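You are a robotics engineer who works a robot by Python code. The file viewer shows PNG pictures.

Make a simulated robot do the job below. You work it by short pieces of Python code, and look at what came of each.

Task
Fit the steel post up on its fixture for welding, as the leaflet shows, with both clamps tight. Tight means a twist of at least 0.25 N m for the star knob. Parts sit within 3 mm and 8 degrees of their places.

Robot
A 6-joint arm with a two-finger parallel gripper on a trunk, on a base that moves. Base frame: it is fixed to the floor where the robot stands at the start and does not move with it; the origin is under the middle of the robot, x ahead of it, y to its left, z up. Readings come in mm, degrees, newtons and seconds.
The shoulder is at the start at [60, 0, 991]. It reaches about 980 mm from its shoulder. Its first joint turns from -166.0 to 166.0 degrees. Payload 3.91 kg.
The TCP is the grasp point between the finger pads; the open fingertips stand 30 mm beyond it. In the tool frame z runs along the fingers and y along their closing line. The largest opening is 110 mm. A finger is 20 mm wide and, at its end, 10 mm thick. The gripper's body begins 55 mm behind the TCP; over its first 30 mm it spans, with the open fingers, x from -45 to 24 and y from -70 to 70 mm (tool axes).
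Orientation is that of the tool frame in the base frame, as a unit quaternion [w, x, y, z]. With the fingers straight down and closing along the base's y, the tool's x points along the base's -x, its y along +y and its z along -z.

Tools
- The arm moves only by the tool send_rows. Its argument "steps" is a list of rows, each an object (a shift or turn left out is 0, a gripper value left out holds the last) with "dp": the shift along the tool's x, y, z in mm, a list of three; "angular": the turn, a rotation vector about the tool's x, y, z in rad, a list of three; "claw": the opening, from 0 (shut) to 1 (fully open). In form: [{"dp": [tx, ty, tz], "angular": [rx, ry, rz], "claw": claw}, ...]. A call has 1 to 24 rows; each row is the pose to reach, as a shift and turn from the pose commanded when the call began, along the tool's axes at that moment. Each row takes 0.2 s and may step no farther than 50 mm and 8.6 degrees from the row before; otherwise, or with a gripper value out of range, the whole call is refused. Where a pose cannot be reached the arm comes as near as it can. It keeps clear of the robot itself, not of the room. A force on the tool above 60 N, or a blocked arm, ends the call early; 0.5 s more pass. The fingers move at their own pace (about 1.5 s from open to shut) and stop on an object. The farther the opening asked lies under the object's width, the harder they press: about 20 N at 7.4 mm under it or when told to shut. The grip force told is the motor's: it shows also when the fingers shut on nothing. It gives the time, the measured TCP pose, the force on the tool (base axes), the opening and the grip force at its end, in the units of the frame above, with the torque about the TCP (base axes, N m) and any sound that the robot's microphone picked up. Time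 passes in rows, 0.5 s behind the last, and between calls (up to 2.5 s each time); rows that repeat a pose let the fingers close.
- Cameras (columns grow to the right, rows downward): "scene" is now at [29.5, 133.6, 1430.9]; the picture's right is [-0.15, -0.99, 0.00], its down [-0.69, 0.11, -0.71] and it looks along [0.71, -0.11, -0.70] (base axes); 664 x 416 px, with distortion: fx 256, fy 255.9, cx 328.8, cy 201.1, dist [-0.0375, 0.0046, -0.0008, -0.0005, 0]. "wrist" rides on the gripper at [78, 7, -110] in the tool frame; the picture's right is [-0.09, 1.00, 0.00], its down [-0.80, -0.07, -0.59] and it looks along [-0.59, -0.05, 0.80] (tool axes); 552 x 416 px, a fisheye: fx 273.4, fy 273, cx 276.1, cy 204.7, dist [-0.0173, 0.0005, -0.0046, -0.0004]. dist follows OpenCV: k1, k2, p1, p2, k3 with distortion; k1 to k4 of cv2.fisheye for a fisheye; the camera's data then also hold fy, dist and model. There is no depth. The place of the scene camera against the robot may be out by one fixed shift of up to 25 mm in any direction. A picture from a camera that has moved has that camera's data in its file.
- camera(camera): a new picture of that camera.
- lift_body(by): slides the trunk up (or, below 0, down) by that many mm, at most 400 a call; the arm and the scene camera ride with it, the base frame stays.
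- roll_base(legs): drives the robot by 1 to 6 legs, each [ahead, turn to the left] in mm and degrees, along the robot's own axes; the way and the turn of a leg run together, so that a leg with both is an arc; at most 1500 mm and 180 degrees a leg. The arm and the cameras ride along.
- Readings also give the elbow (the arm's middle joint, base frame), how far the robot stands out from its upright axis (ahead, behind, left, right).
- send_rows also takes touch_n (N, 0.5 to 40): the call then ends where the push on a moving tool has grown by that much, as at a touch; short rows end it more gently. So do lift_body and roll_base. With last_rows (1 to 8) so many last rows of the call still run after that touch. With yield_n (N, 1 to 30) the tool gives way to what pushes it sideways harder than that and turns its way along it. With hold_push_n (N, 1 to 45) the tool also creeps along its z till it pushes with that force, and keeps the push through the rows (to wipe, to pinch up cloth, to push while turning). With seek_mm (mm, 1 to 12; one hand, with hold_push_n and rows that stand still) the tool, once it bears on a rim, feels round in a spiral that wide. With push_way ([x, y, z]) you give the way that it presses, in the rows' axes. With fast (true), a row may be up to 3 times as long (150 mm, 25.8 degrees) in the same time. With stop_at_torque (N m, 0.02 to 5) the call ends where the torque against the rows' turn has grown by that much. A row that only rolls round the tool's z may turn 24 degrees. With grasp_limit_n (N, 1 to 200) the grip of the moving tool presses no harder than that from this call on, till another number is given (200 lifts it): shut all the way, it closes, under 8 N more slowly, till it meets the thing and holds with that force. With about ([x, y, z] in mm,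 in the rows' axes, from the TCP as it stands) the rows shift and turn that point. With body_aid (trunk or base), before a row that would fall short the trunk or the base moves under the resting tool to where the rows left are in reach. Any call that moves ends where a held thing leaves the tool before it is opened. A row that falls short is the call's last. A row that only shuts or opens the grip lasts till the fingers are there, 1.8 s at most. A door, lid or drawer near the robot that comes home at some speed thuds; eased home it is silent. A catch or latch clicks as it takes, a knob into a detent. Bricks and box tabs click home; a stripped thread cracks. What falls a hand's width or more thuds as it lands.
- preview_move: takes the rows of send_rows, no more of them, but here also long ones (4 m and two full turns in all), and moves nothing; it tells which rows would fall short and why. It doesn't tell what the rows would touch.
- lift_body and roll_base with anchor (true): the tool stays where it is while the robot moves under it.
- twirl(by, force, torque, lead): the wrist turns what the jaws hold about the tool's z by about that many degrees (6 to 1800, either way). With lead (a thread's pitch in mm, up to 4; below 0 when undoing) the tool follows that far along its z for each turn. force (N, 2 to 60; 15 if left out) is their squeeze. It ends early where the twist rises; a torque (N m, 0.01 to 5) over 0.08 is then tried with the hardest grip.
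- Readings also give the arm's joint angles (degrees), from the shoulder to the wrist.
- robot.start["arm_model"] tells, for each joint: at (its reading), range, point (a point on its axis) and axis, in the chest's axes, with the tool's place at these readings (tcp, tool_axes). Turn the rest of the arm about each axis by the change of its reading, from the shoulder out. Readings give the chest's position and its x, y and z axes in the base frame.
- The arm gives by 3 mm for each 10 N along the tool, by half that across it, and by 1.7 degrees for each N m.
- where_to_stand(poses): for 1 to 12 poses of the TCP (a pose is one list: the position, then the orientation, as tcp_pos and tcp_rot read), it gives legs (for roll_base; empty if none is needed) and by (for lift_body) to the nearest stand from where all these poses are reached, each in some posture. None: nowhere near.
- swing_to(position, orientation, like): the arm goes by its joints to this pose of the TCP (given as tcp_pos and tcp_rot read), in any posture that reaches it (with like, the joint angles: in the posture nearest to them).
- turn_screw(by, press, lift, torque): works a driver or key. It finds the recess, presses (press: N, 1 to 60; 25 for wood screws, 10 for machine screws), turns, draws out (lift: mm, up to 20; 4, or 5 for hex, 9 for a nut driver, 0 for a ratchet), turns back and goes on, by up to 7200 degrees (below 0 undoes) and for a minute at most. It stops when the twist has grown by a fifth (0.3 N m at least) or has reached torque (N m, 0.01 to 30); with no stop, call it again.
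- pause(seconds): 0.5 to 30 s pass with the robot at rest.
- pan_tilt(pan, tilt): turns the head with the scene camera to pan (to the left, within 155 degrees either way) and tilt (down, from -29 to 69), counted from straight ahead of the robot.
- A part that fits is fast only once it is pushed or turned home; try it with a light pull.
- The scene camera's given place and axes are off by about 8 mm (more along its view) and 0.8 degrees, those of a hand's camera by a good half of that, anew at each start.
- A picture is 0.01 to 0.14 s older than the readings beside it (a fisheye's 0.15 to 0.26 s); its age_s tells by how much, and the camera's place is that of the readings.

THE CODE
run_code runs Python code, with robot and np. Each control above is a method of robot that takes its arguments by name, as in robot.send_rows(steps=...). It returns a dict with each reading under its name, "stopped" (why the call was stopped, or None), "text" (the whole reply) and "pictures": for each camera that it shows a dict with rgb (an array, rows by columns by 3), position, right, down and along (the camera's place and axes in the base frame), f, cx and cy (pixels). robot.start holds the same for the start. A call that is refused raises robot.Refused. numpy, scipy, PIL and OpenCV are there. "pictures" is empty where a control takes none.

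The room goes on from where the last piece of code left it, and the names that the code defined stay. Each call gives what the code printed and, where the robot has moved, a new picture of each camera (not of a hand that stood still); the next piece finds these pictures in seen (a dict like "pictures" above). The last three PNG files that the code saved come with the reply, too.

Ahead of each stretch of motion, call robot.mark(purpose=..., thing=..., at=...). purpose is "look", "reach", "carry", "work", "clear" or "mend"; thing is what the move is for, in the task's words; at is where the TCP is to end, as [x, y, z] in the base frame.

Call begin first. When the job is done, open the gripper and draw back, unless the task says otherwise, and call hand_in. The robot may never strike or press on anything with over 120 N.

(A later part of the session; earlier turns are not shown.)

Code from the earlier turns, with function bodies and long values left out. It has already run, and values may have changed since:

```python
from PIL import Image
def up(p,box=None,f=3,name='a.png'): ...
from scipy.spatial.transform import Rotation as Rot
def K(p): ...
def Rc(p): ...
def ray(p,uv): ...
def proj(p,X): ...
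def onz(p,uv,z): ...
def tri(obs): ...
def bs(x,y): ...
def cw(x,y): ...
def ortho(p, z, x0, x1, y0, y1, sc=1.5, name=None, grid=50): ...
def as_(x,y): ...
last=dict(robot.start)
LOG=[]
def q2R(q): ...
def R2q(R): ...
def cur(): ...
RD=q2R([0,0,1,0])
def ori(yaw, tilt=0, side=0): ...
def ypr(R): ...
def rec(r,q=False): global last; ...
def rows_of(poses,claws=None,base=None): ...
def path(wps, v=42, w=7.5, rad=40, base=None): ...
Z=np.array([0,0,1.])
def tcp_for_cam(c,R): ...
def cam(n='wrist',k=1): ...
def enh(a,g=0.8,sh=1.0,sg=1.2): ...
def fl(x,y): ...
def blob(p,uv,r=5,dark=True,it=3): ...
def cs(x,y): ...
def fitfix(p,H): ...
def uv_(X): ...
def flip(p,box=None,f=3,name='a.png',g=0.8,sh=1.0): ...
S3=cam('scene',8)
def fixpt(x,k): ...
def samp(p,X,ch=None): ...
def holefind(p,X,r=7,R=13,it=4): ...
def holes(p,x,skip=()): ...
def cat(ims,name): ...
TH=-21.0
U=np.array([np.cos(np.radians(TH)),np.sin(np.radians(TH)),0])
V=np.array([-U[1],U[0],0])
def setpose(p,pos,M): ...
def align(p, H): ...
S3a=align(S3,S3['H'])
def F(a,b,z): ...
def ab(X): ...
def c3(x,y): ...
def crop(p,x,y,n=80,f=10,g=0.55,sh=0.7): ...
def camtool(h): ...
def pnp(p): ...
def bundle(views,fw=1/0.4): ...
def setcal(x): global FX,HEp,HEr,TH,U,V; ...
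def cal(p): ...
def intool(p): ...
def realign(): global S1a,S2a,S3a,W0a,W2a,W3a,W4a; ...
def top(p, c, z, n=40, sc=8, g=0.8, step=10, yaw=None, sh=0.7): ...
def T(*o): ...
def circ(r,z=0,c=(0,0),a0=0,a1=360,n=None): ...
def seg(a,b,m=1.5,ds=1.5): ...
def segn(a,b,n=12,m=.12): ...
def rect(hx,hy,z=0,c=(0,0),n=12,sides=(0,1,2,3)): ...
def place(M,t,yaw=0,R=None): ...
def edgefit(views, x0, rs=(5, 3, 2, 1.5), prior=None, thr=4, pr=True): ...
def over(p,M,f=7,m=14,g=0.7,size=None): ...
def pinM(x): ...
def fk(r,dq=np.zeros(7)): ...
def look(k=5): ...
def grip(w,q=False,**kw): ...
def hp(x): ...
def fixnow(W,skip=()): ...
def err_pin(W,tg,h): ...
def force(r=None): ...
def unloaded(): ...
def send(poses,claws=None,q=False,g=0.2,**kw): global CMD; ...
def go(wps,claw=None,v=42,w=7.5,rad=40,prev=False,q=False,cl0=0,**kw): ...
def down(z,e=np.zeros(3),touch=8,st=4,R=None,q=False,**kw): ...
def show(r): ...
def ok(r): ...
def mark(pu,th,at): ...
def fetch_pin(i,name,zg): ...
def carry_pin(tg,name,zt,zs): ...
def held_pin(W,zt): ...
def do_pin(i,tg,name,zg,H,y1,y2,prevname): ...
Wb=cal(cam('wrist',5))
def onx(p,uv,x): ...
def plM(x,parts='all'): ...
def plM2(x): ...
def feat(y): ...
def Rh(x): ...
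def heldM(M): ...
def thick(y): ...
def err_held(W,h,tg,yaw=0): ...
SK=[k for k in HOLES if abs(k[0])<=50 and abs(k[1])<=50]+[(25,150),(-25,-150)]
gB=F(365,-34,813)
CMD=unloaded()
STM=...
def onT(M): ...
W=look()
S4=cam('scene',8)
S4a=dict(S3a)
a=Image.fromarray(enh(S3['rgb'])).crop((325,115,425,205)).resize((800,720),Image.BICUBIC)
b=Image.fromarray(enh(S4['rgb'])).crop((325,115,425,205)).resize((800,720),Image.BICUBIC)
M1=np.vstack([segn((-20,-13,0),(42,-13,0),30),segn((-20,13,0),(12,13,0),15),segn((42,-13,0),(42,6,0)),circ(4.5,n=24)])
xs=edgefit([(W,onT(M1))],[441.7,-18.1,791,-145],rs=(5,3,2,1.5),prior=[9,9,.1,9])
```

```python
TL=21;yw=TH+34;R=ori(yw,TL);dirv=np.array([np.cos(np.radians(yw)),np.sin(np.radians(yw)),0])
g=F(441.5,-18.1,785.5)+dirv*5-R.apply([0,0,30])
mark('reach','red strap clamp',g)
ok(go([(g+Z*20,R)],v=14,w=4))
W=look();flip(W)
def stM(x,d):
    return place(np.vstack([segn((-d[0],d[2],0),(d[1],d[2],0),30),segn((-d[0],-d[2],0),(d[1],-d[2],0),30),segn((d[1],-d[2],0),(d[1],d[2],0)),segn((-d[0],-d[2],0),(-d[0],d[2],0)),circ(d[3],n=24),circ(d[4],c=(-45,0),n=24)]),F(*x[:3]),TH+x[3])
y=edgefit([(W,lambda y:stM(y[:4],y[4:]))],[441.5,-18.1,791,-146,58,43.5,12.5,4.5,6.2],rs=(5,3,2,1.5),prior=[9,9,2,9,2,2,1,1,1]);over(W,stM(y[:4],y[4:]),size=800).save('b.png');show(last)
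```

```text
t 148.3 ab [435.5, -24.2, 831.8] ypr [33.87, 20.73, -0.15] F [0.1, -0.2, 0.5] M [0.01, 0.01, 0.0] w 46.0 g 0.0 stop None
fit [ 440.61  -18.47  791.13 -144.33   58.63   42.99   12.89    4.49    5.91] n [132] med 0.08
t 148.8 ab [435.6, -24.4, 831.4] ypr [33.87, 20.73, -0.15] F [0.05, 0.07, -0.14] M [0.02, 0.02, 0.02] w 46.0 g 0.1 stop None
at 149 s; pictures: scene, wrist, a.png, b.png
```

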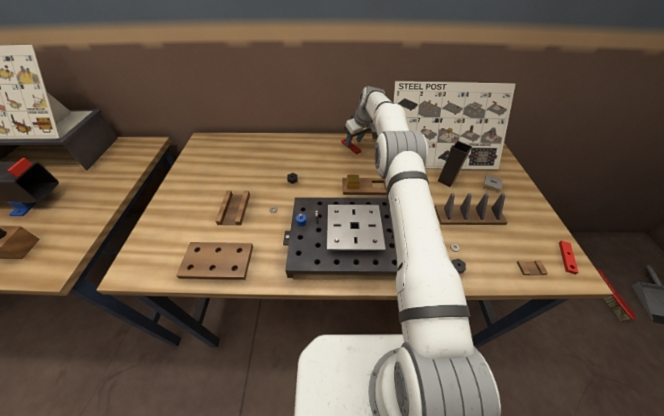

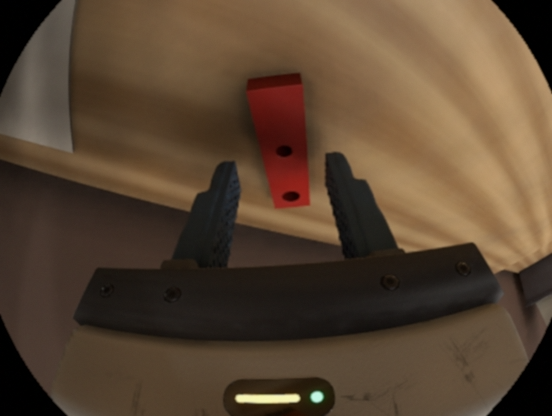

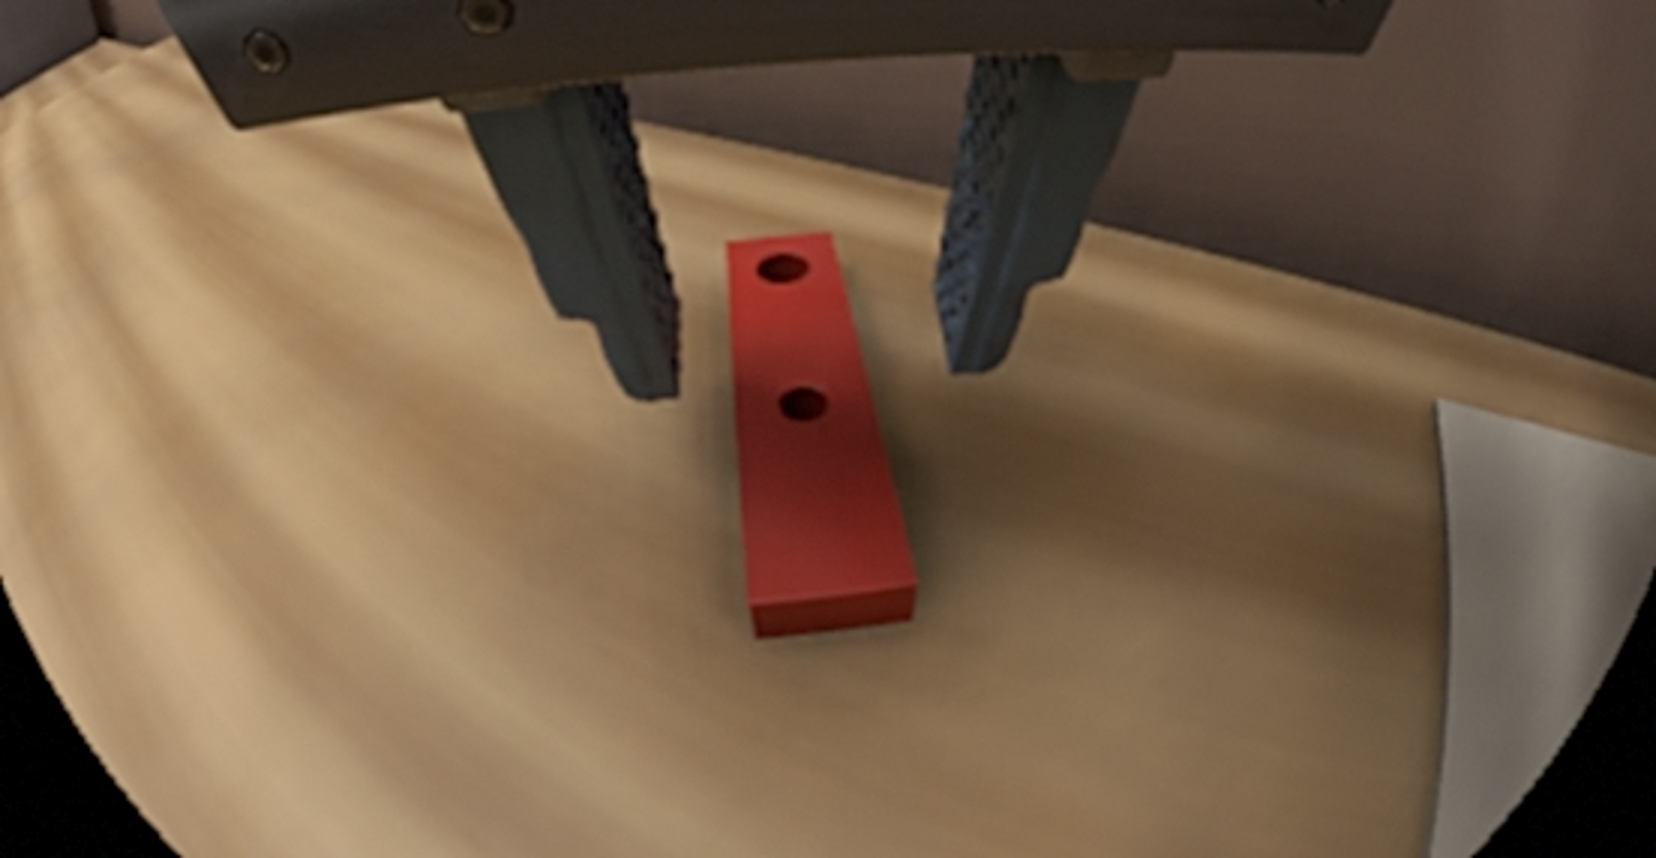

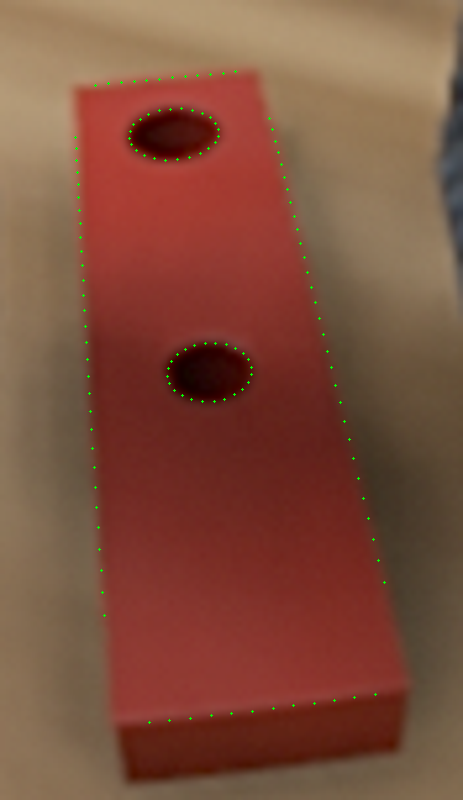

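```python
SD=[58.3,43,13,4.5,6.0]
def sth(t): return place(segn((43,-13,-t[0]),(43,13,-t[0])),F(*y[:3]),TH+y[3])
edgefit([(W,sth)],[10],rs=(3,2))
yw=TH+y[3]+180;R=ori(yw+.1,TL+.2);dirv=np.array([np.cos(np.radians(yw)),np.sin(np.radians(yw)),0])
g=F(y[0],y[1],785.5)+dirv*5-R.apply([0,0,30]);e=g-cur()[0];print(e)
r=down(CMD[0][2]+e[2],e,touch=4,st=4,R=R)
r=grip(0)
STM=np.vstack([segn((14,13,0),(43,13,0),20),segn((14,-13,0),(43,-13,0),20),segn((43,-13,0),(43,13,0)),segn((-58.3,-11,0),(-58.3,11,0)),circ(4.5,n=30),circ(6.0,c=(-45,0),n=30)])
def inhand(X,yaw):
    t,R=cur();return np.r_[R.inv().apply(X-t),(RD.inv()*R.inv()*Rot.from_euler('z',yaw,degrees=True)).as_euler('ZYX',degrees=True)]
hs=inhand(F(*y[:3]),TH+y[3]);print(hs)
assert 23<r['width']<27
def tcp_for(h,X,yaw):
    R=Rot.from_euler('z',yaw,degrees=True)*Rh(h).inv();return X-R.apply(h[:3]),R
pt_,Rt=tcp_for(hs,F(25,105,895),TH-90);print(ab(pt_),ypr(Rt))
mark('carry','red strap clamp',pt_-Z*38)
ok(go([(CMD[0]+Z*60-U*10,None),(F(250,30,935),ori(TH+55,TL)),(pt_+Z*18,Rt),(pt_,None)],v=32,rad=35))
W=look();flip(W);hs=edgefit([(intool(W),heldM(STM))],hs,rs=(7,5,3,2,1.5));over(intool(W),heldM(STM)(hs),size=800).save('b.png');show(last)
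```

```text
fit [10.94] n [12] med 0.03
[  1.2    2.27 -17.93]
t 150.4 ab [435.7, -22.7, 814.5] ypr [35.5, 21.38, 0.07] F [-0.1, 0.3, -0.1] M [0.0, -0.02, 0.0] w 46.0 g 0.0 stop None
t 151.5 ab [436.2, -22.6, 814.3] ypr [35.57, 21.15, 0.19] F [-0.18, -0.07, -0.12] M [-0.04, 0.06, 0.01] w 26.1 g 20.4 stop None
[   2.73    0.69   23.79 -179.98  -21.15    0.17]
[ 25.77  98.96 918.17] [68.32 21.15  0.19]
t 155.6 ab [25.4, 98.6, 917.9] ypr [89.36, 20.9, 0.54] F [0.3, -0.1, -2.0] M [-0.04, -0.01, 0.03] w 26.1 g 20.6 stop None
fit [   2.61   -0.03   23.14 -179.92  -21.07   -0.17] n [124] med 0.1
t 156.1 ab [25.8, 98.5, 918.0] ypr [89.36, 20.9, 0.54] F [-0.36, -0.14, -2.19] M [-0.03, 0.01, 0.0] w 26.1 g 19.4 stop None
at 156 s; pictures: scene, wrist, a.png, b.png
```

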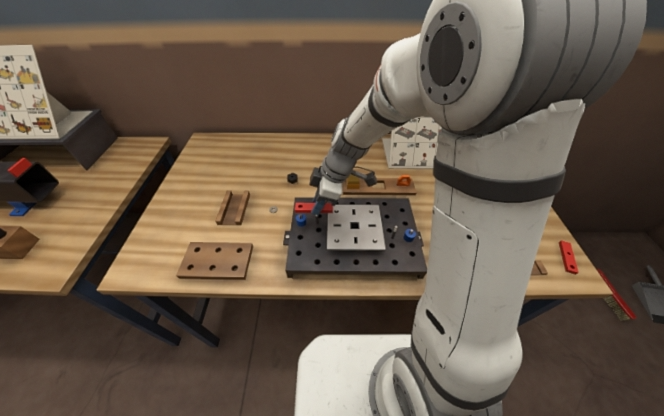

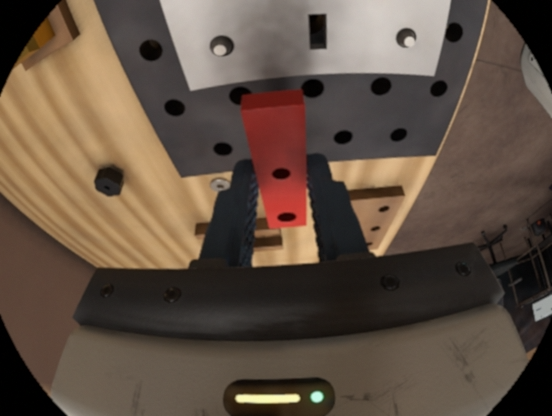

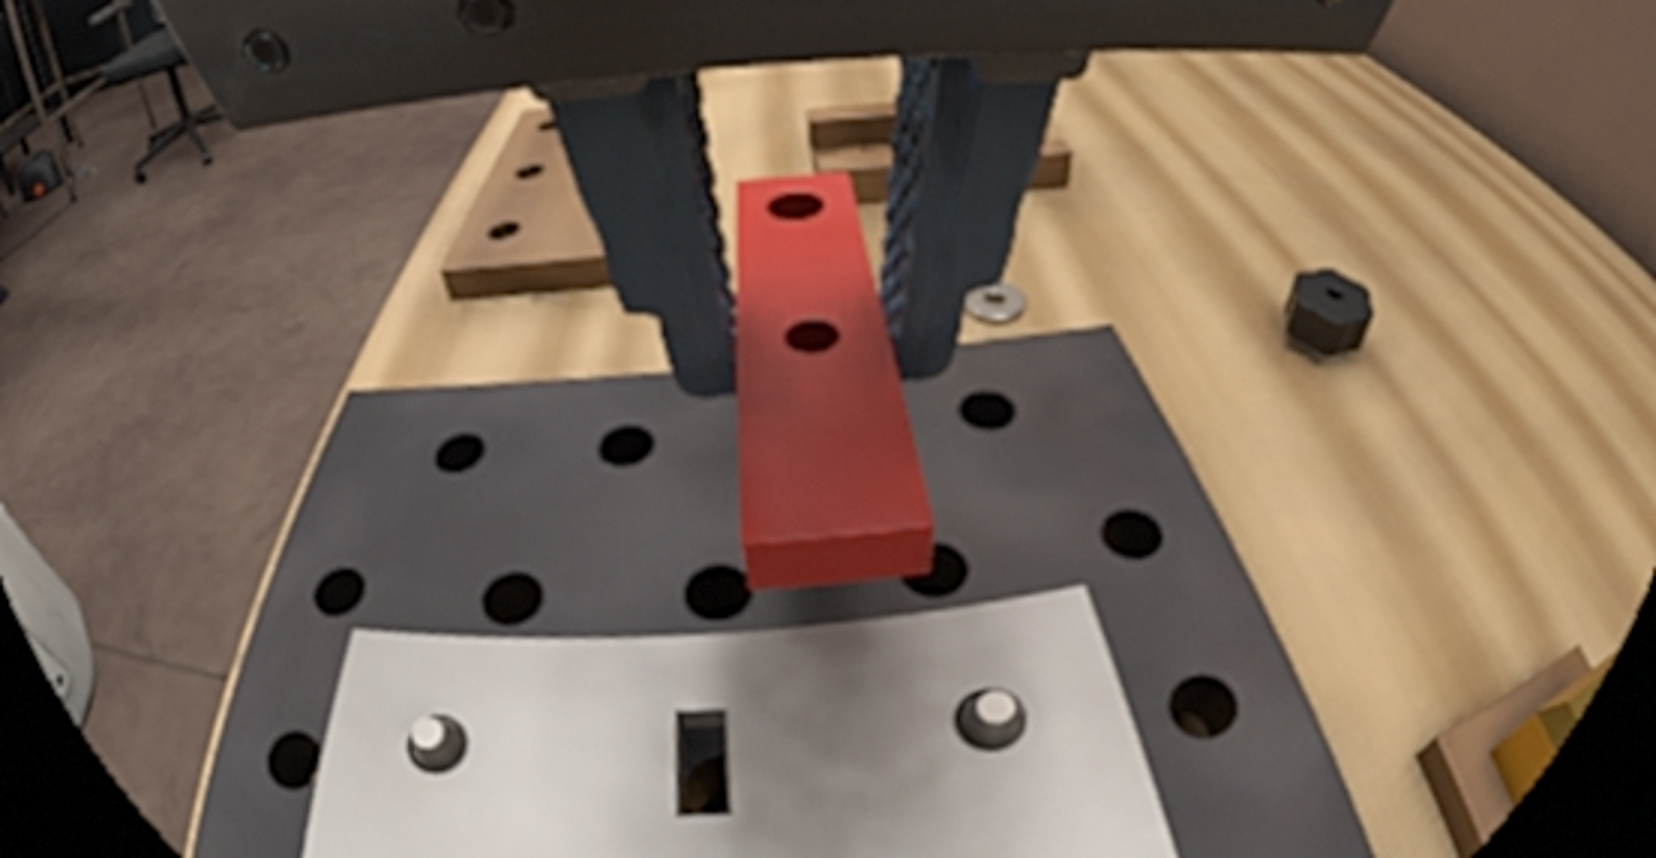

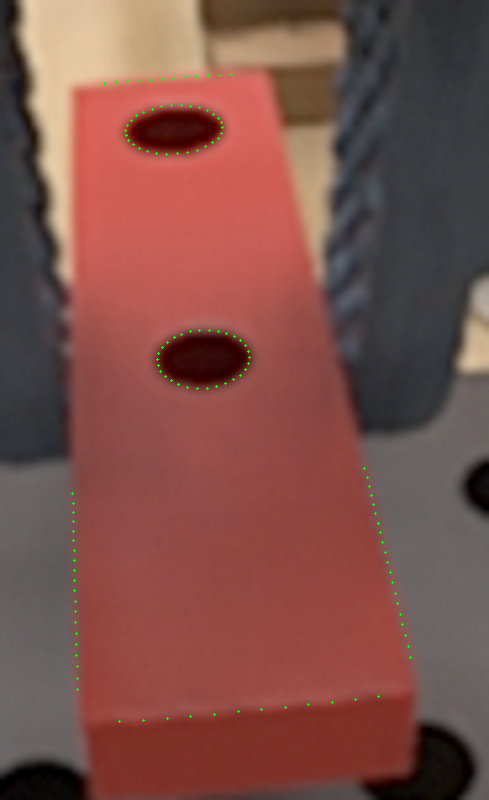

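```python
fixnow(W,SK);Wkb=align(W,W['H']);e,d=err_held(W,hs,(25,105,34),-90)
def corr(h,e,d,dz,k=1.0,kr=1.0):
    # new command: held point shifted by e (xy), dz; part turned level/true
    t,R=CMD;c=t+R.apply(h[:3]);Rw=R*Rh(h);R2=Rw*Rot.from_euler('ZYX',np.array(d)*kr,degrees=True).inv()*Rh(h).inv()
    return c+np.r_[e[:2]*k,dz]-R2.apply(h[:3]),R2
ok(go([corr(hs,e,d,-4.5)],v=8))
W=look();fixnow(W,SK);e,d=err_held(W,hs,(25,105,34),-90)
```

```text
fixture 6 [ 0.52  0.97 -0.84  0.18  0.29 -0.03] 0.099
err ab [ -0.71   1.89 -37.83] part yaw,pitch,roll [-0.56 -0.16 -0.65]
t 156.9 ab [24.0, 100.3, 913.9] ypr [90.46, 21.43, -0.15] F [0.2, -0.2, -2.9] M [0.02, 0.01, -0.06] w 26.1 g 20.4 stop None
fixture 6 [-0.76  1.82 -0.5   0.11  0.18  0.06] 0.087
err ab [ -0.35   0.22 -33.34] part yaw,pitch,roll [ 0.37  0.37 -0.  ]
at 157 s; pictures: scene, wrist
```

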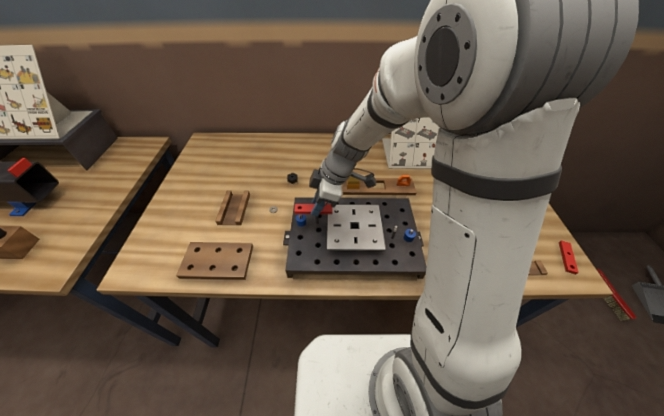

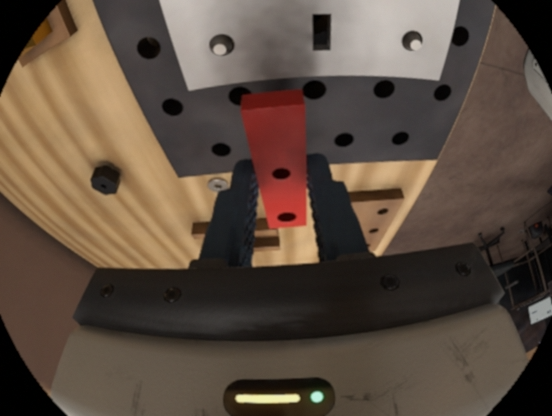

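```python
r=down(CMD[0][2]-35.5,np.zeros(3),touch=7,st=3)
W=look();hs2=edgefit([(intool(W),heldM(STM))],hs,rs=(7,5,3,2,1.5));fixnow(W,SK);e,d=err_held(W,hs2,(25,105,34),-90);flip(W);show(last)
```

```text
t 159.7 ab [25.7, 99.4, 895.8] ypr [90.61, 21.23, -0.47] F [-0.7, 0.8, -3.0] M [-0.01, 0.03, -0.01] w 26.1 g 19.6 stop stopped in row 9: the force on the tool changed by as much as was asked; the commanded pose now lies on the row's line, as far along as the tool got
   > stopped in row 9: the force on the tool changed by as much as was asked; the commanded pose now lies on the row's line, as far along as the tool got
fit [   2.78   -0.04   22.74 -179.99  -21.26   -0.05] n [120] med 0.14
fixture 4 [-0.25 -1.08  0.58  0.32  0.34  0.03] 0.057
err ab [ -0.27   0.04 -14.57] part yaw,pitch,roll [ 0.14 -0.03  0.39]
t 160.2 ab [24.9, 98.3, 895.9] ypr [90.61, 21.23, -0.47] F [-0.06, 0.26, -2.4] M [0.01, 0.04, 0.02] w 26.1 g 19.6 stop None
at 160 s; pictures: scene, wrist, a.png
```

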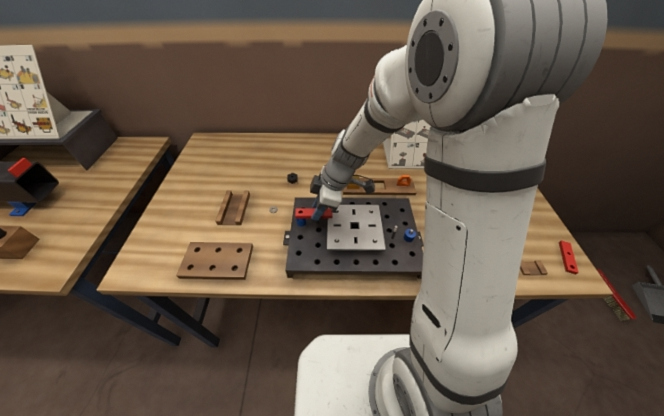

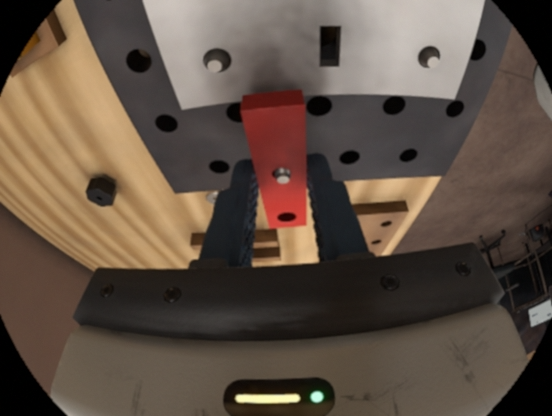

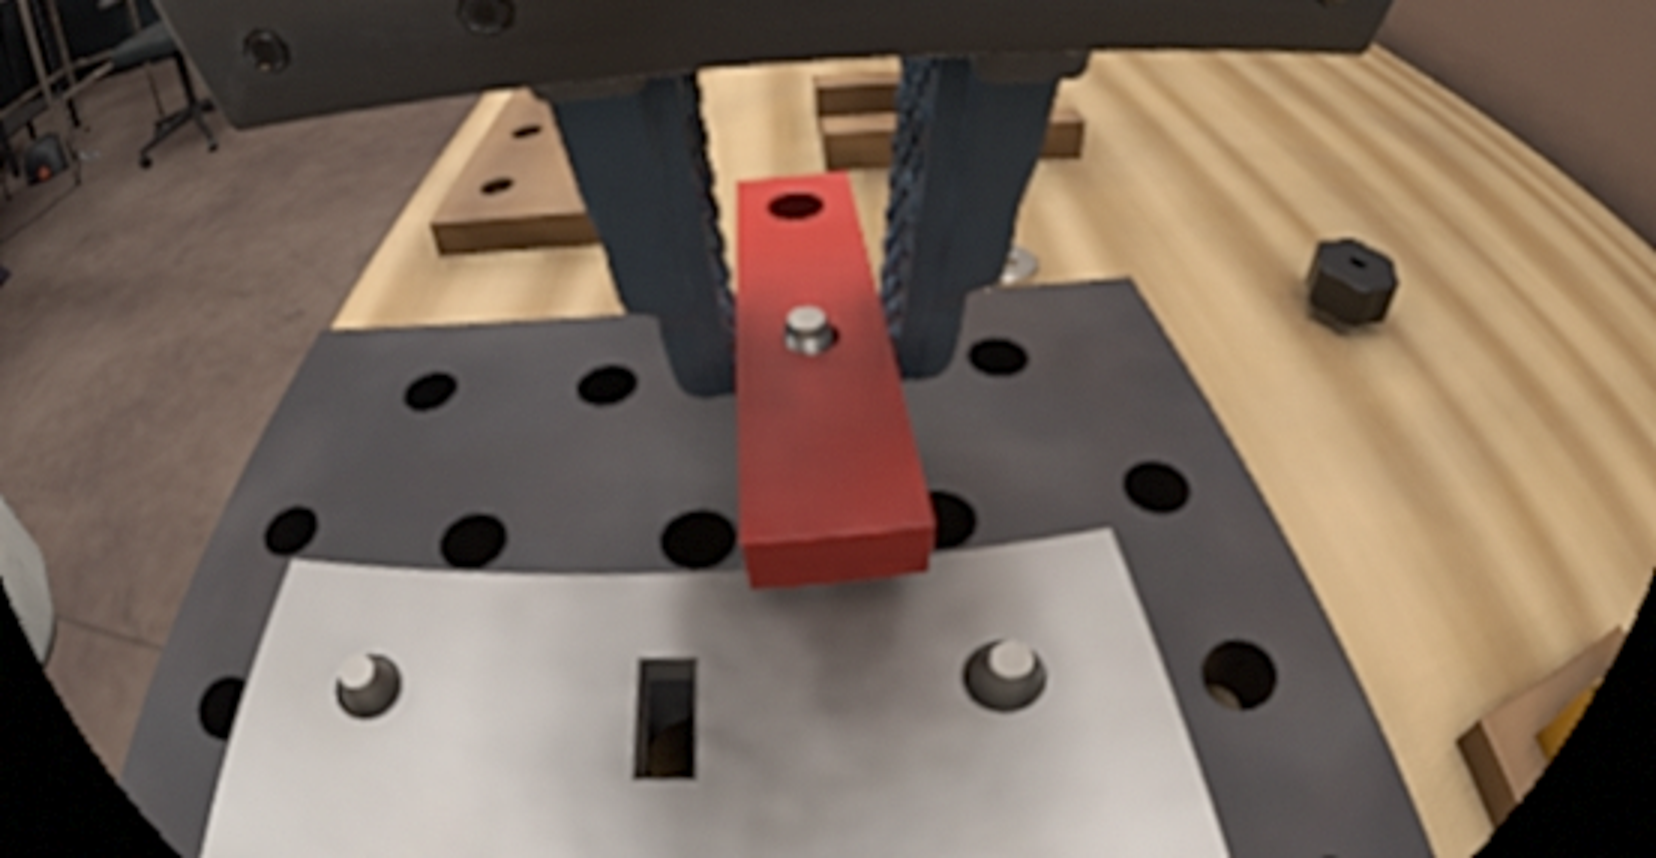

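```python
CMD=unloaded()
r=down(CMD[0][2]-17,np.zeros(3),touch=12,st=3)
W=look();hs2=edgefit([(intool(W),heldM(STM))],hs,rs=(7,5,3,2,1.5));fixnow(W,SK);e,d=err_held(W,hs2,(25,105,34),-90);flip(W);show(last)
```

```text
t 161.4 ab [24.9, 98.2, 895.8] ypr [90.61, 21.23, -0.47] F [-0.1, -0.9, 0.4] M [-0.05, 0.03, -0.02] w 26.1 g 20.0 stop stopped in row 3: the force on the tool changed by as much as was asked; the commanded pose now lies on the row's line, as far along as the tool got
   > stopped in row 3: the force on the tool changed by as much as was asked; the commanded pose now lies on the row's line, as far along as the tool got
fit [   2.72   -0.07   22.86 -180.01  -21.21   -0.34] n [122] med 0.16
fixture 4 [ 0.03 -0.15  0.89  0.26  0.31 -0.15] 0.067
err ab [ -0.35   1.04 -14.4 ] part yaw,pitch,roll [0.16 0.11 0.16]
t 161.9 ab [24.9, 98.2, 895.8] ypr [90.63, 21.32, -0.54] F [0.02, 0.21, 0.32] M [-0.02, 0.04, 0.0] w 26.1 g 19.8 stop None
at 162 s; pictures: scene, wrist, a.png
```

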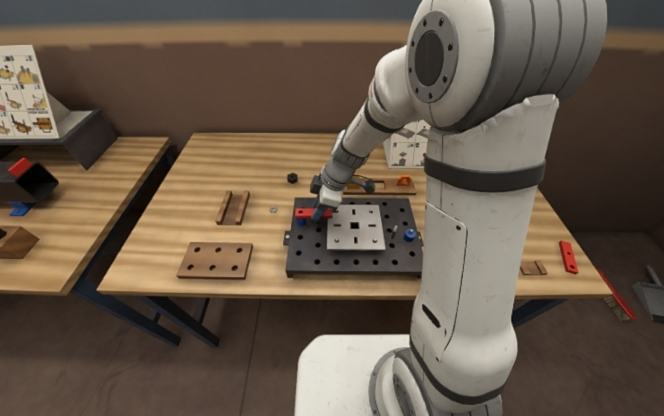

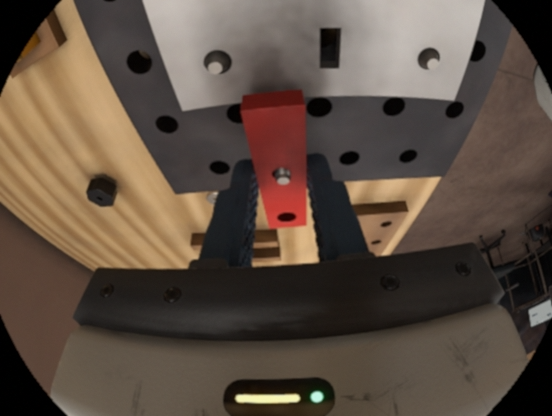

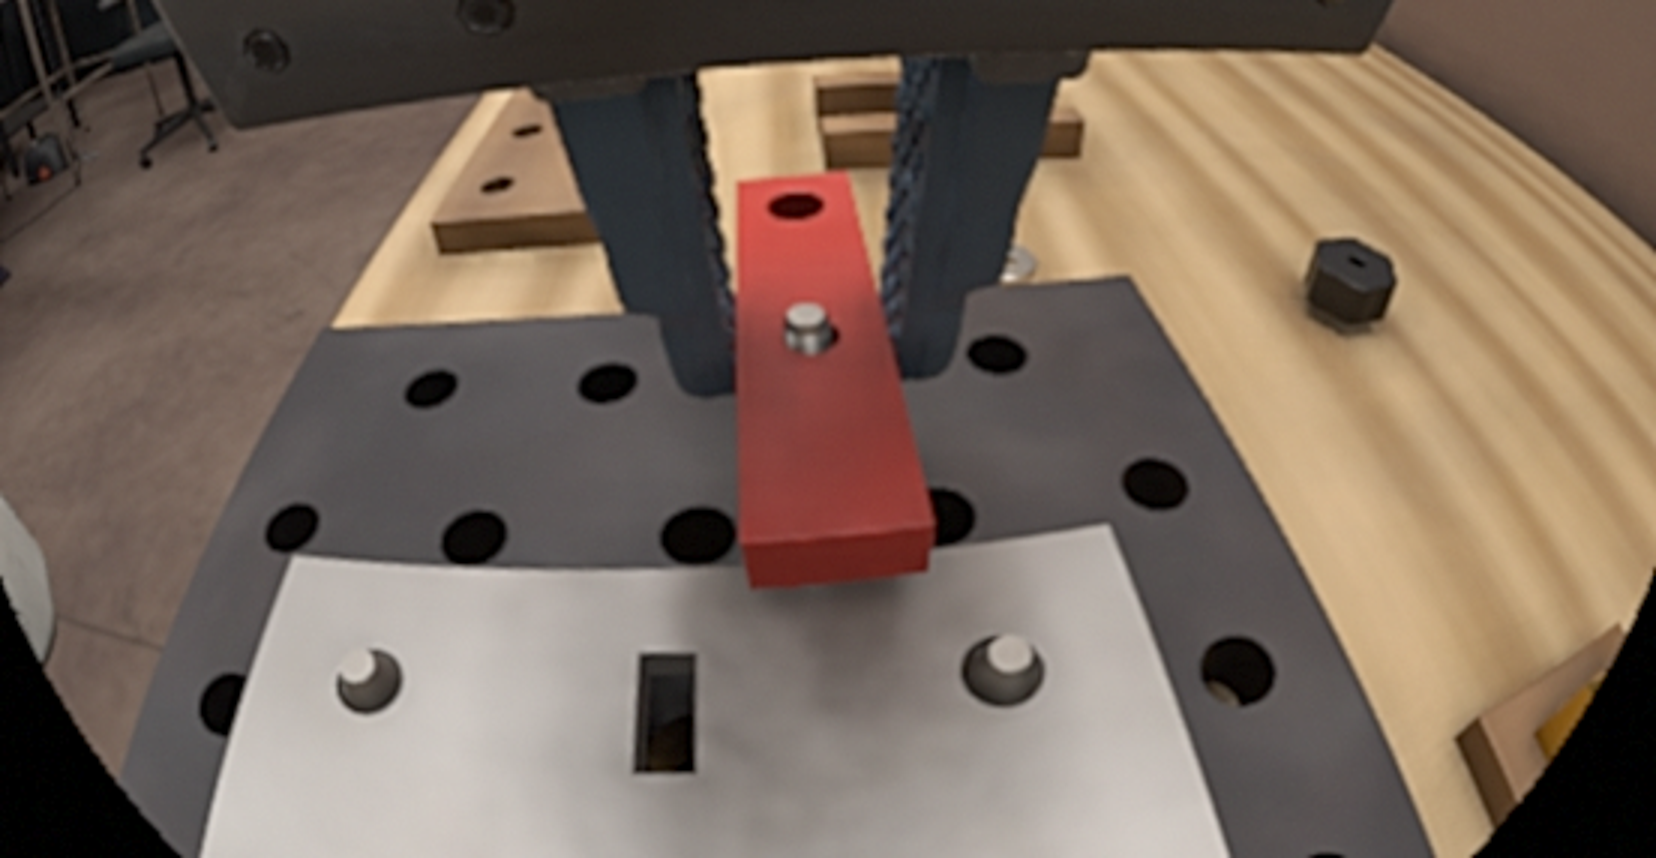

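```python
W=cal(cam('wrist',12));fixnow(W,SK)
t,R=W['tcp'];c=t+R.apply(hs2[:3]);print('hole',ab(c))
def stT(x): return place(circ(x[3],n=30),F(*x[:3]))
c0=ab(onz(W,fl(807,315),877.2));x=edgefit([(W,stT)],[*c0,3.2],rs=(2,1.5),prior=[9,9,.01,1])
c0=ab(c);x2=edgefit([(W,stT)],[*c0,4.5],rs=(2,1.5),prior=[9,9,.01,.01])
cat([over(W,np.vstack([stT(x),stT(x2)]),size=700),over(W,stT(x2)[::10],size=700)],'a.png')
flip(Wb,(320,215,400,300),10,'b.png')
```

```text
fixture 4 [ 0.02 -0.14  0.91  0.25  0.31 -0.15] 0.067
hole [ 25.14 104.03 873.52]
fit [ 24.26 105.43 877.2    3.11] n [30] med 0.02
fit [ 25.25 103.94 873.52   4.5 ] n [28] med 0.0
at 162 s; pictures: a.png, b.png
```

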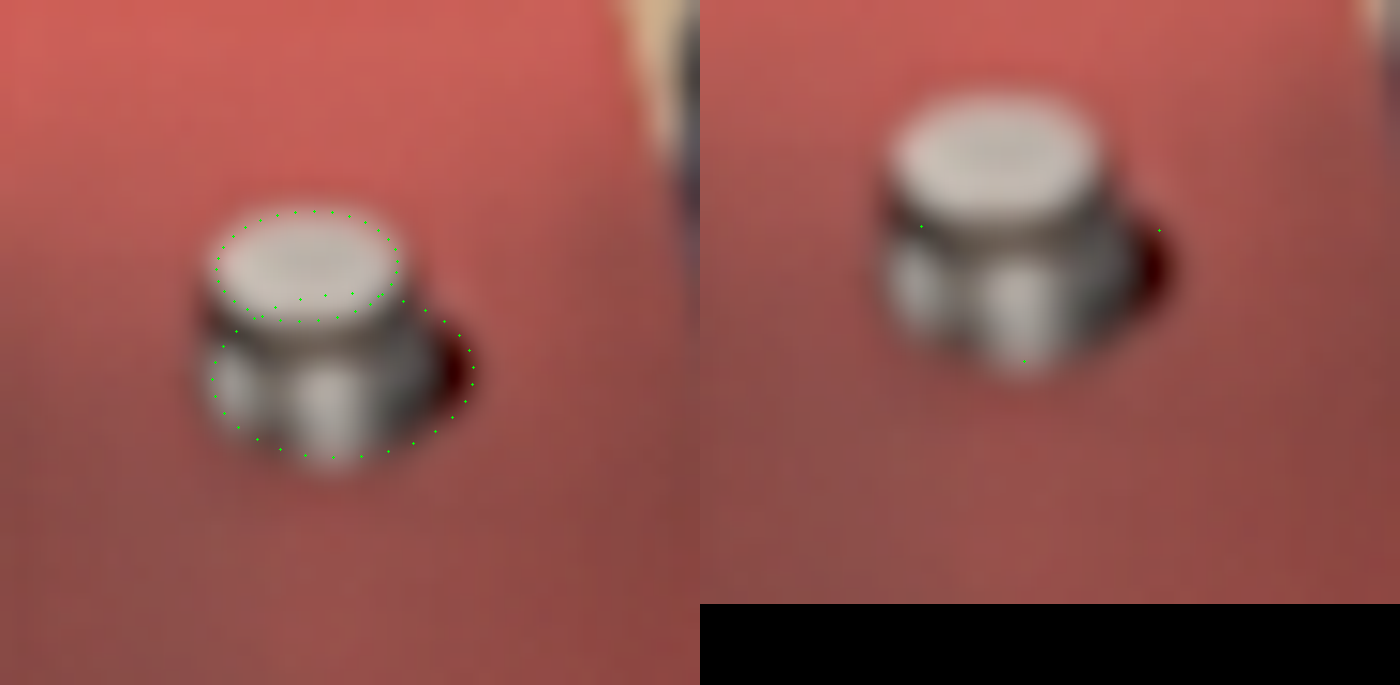

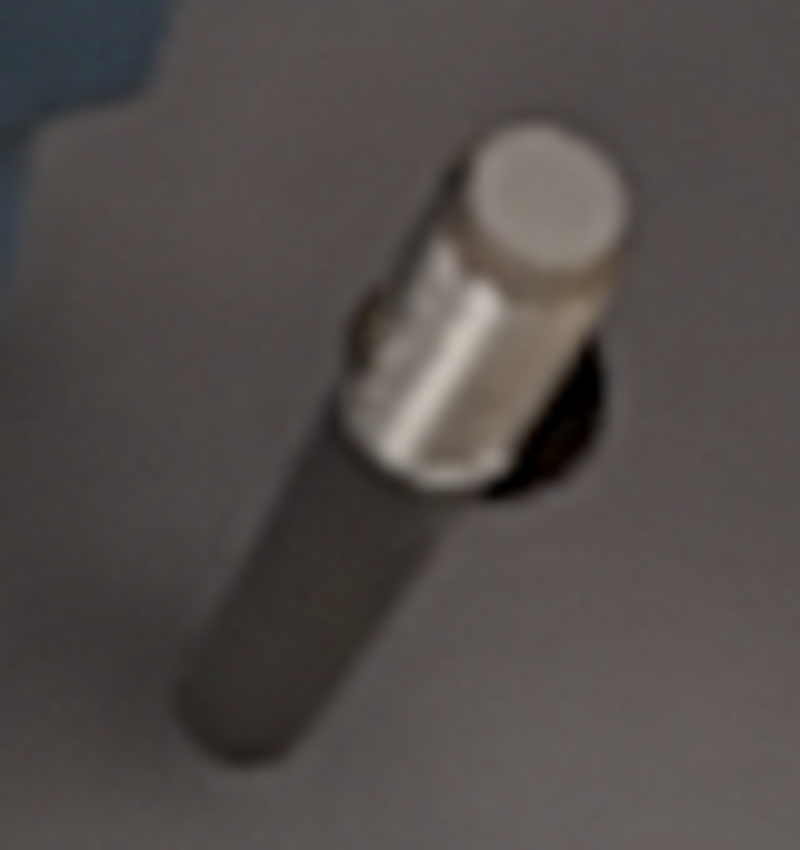

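```python
t,R=CMD;print(ab(t),ab(cur()[0]))
dv=-U*0.92-V*0.3
ps=[(t+dv*k*0.4-Z*(1+k*0.6),R) for k in range(1,6)]
r=send(ps,g=0,touch_n=14)
```

```text
[ 24.89  98.42 895.64] [ 24.93  98.25 895.8 ]
t 163.2 ab [24.4, 98.2, 894.0] ypr [90.68, 21.69, -0.81] F [1.8, -0.3, 10.6] M [0.08, -0.1, 0.01] w 26.1 g 20.0 stop None
at 163 s; pictures: scene, wrist
```

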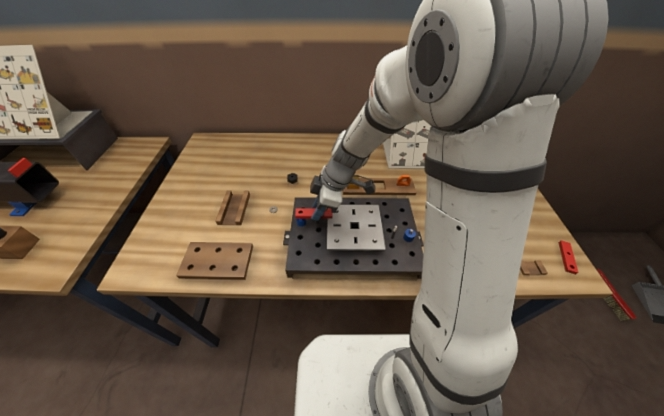

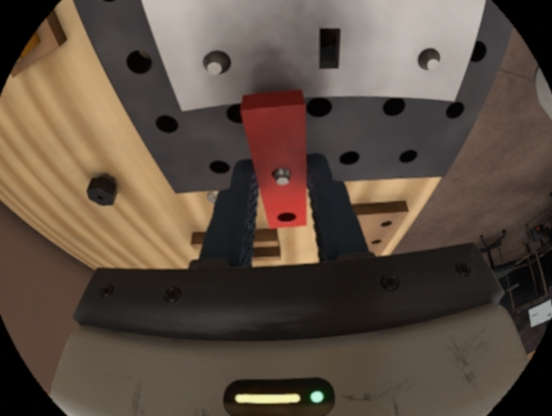

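```python
def seek(mm=2,push=6,n=3,q=False):
    t,R=CMD;return send([(t,R)]*n,None,q,hold_push_n=push,seek_mm=mm,push_way=[float(a) for a in R.inv().apply([0,0,-1])])
r=seek(2,6)
W=look();hs2=edgefit([(intool(W),heldM(STM))],hs,rs=(7,5,3,2,1.5));fixnow(W,SK);e,d=err_held(W,hs2,(25,105,34),-90);flip(W);show(last)
```

```text
t 166.7 ab [24.4, 98.9, 884.1] ypr [90.17, 19.7, 0.5] F [0.42, 0.32, 1.62] M [0.02, 0.01, 0.02] w 26.1 g 19.7 stop stopped in row 3: it sank and bears again, or is held from two sides; the commanded pose is now the measured one
   > the tool went since the first touch: [0.6, 0.8, -11.8]
   > stopped in row 3: it sank and bears again, or is held from two sides; the commanded pose is now the measured one
fit [   2.97   -0.03   22.32 -180.06  -19.95   -0.4 ] n [119] med 0.17
fixture 4 [-0.37 -0.19  0.99  0.28  0.39 -0.11] 0.051
err ab [ 0.13  1.1  -2.82] part yaw,pitch,roll [ 0.01 -0.25 -0.89]
t 167.2 ab [24.5, 99.0, 884.1] ypr [90.17, 19.7, 0.5] F [-0.14, 0.1, -2.27] M [-0.05, 0.01, 0.01] w 26.1 g 19.9 stop None
at 167 s; pictures: scene, wrist, a.png
```

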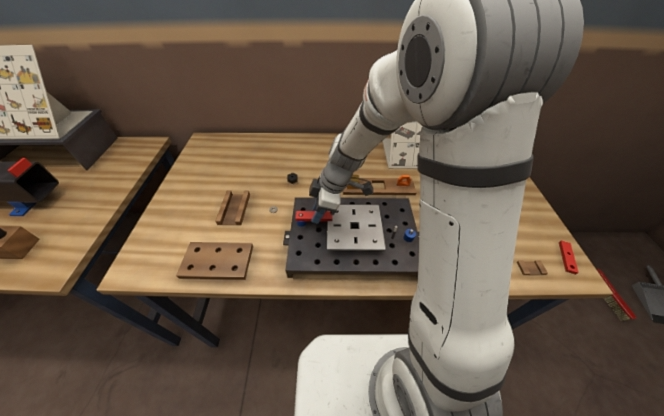

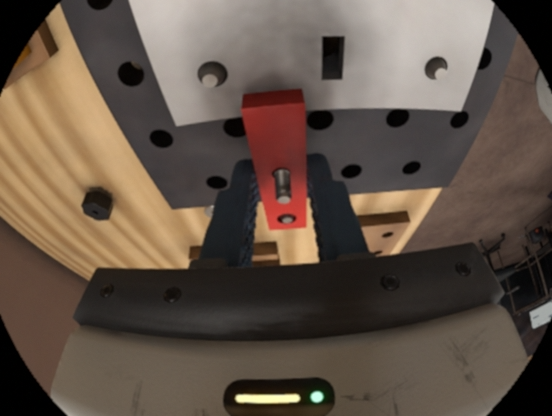

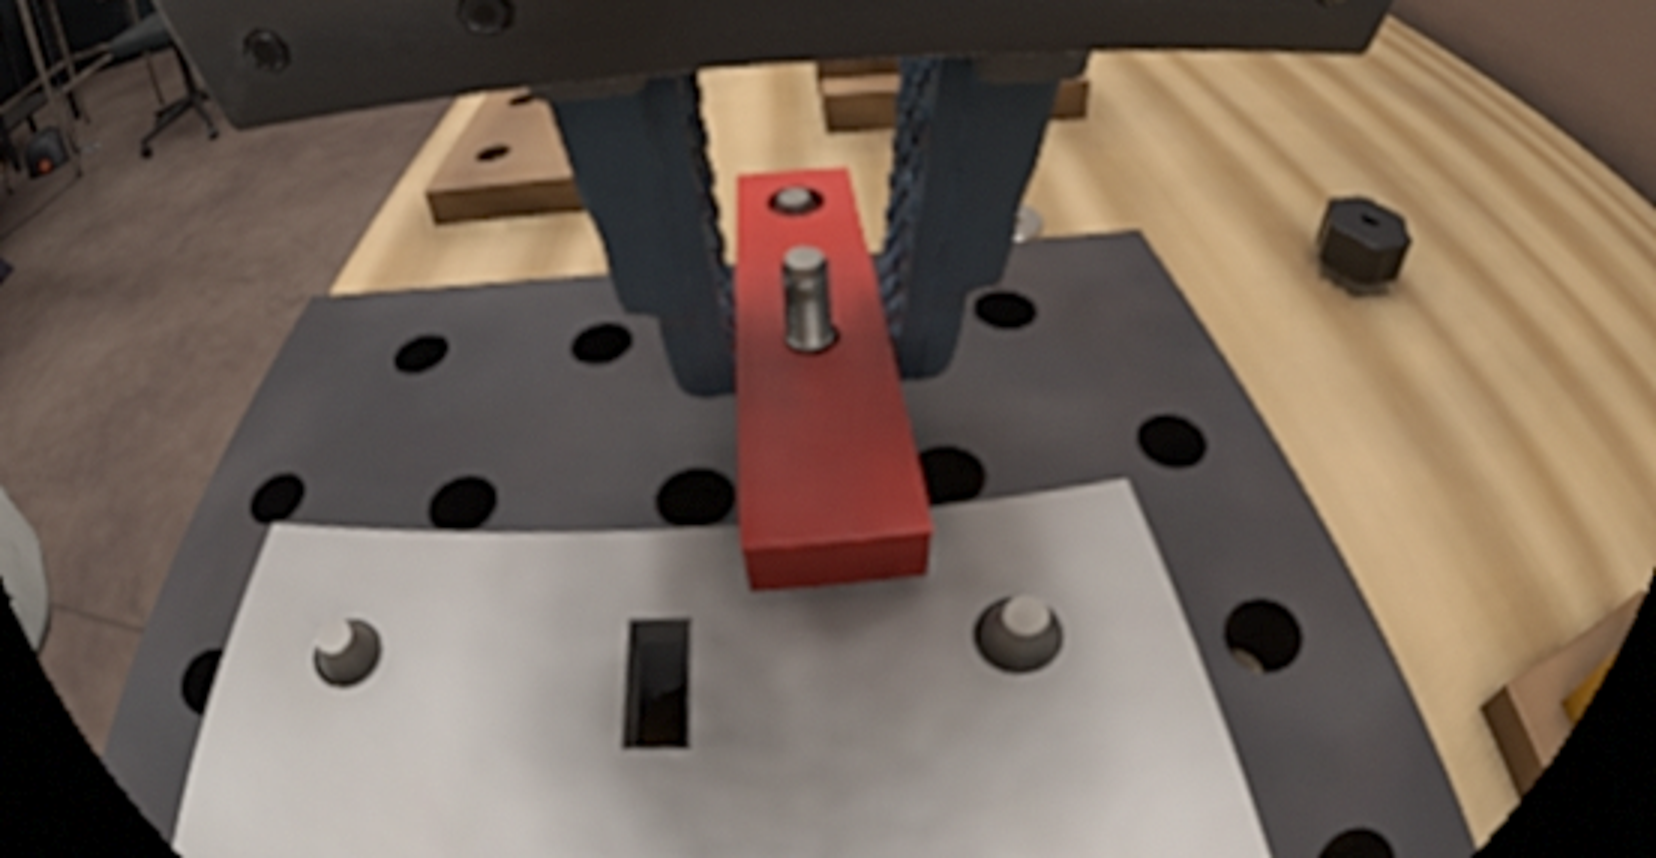

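```python
CMD=unloaded()
r=down(CMD[0][2]-5.5,np.zeros(3),touch=12,st=2)
W=look();hs2=edgefit([(intool(W),heldM(STM))],hs2,rs=(7,5,3,2,1.5));fixnow(W,SK);e,d=err_held(W,hs2,(25,105,34),-90)
assert abs(e[2])<1.6
mark('clear','red strap clamp',CMD[0]+Z*60);r=grip(38)
gA=F(-55.2,-616.7,813);yA=-20.5
mark('reach','second red strap clamp',gA)
ok(go([(np.r_[CMD[0][:2],955],None),(F(-50,-300,965),ori(TH+20,5)),(gA+Z*115,ori(TH+yA)),(gA+Z*28,None)],claw=46,cl0=4,rad=45,v=45))
W=look();flip(W)
y=edgefit([(W,lambda y:stM(y,SD))],[-55.2,-616.7,791,yA],rs=(7,5,3,2,1.5));over(W,stM(y,SD),size=600).save('b.png');show(last)
```

```text
t 168.5 ab [24.6, 99.1, 883.9] ypr [90.31, 19.87, 0.09] F [0.1, -0.6, 1.1] M [-0.01, -0.01, 0.03] w 26.1 g 19.3 stop stopped in row 3: the force on the tool changed by as much as was asked; the commanded pose now lies on the row's line, as far along as the tool got
   > stopped in row 3: the force on the tool changed by as much as was asked; the commanded pose now lies on the row's line, as far along as the tool got
fit [   2.99   -0.02   22.3  -180.05  -19.98   -0.32] n [119] med 0.14
fixture 4 [-0.51 -0.02  1.32  0.22  0.34 -0.25] 0.044
err ab [-0.22  1.18 -2.55] part yaw,pitch,roll [ 0.08 -0.11 -0.42]
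Traceback (most recent call last):
  File "code54", line 5, in <module>
    assert abs(e[2])<1.6
           ^^^^^^^^^^^^^
AssertionError
at 169 s; pictures: scene, wrist
```

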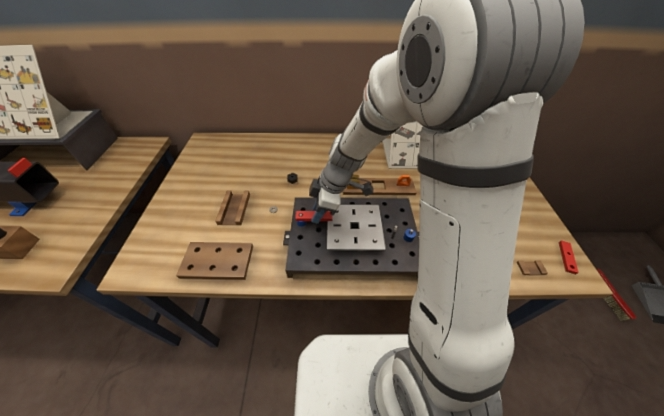

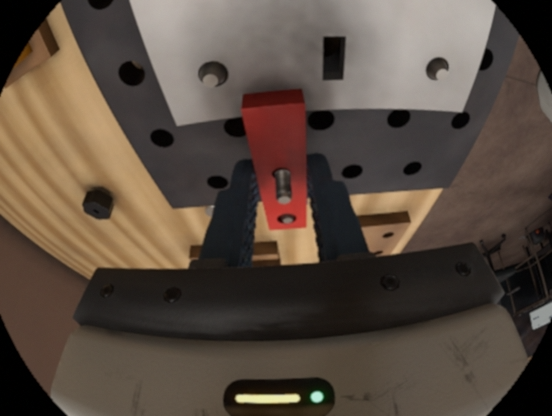

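```python
CMD=unloaded()
mark('clear','red strap clamp',CMD[0]+Z*60);r=grip(38)
gA=F(-55.2,-616.7,813);yA=-20.5
mark('reach','second red strap clamp',gA)
wps=[(np.r_[CMD[0][:2],955],None),(F(-50,-300,965),ori(TH+20,5)),(gA+Z*125,ori(TH+yA)),(gA+Z*30,None)]
print(len(path(wps,45,7.8,45,CMD)))
ok(go(wps,claw=46,cl0=4,rad=45,v=45,w=7.8))
W=look();flip(W)
y=edgefit([(W,lambda y:stM(y,SD))],[-55.2,-616.7,791,yA],rs=(7,5,3,2,1.5));over(W,stM(y,SD),size=600).save('b.png');show(last)
```

```text
t 169.6 ab [25.5, 99.5, 883.6] ypr [90.21, 19.85, 0.69] F [-0.17, 0.19, 0.03] M [-0.01, -0.01, 0.01] w 38.0 g 0.0 stop None
22
t 174.3 ab [-53.2, -616.1, 840.9] ypr [-20.61, -0.4, 0.09] F [0.5, -0.6, 0.5] M [0.03, -0.02, 0.01] w 46.1 g 0.0 stop None
fit [ -54.07 -616.44  791.94  -20.85] n [132] med 0.19
t 174.8 ab [-53.6, -615.9, 841.5] ypr [-20.61, -0.4, 0.09] F [0.35, -0.1, 0.07] M [0.01, -0.03, -0.06] w 46.1 g 0.1 stop None
at 175 s; pictures: scene, wrist, a.png, b.png
```

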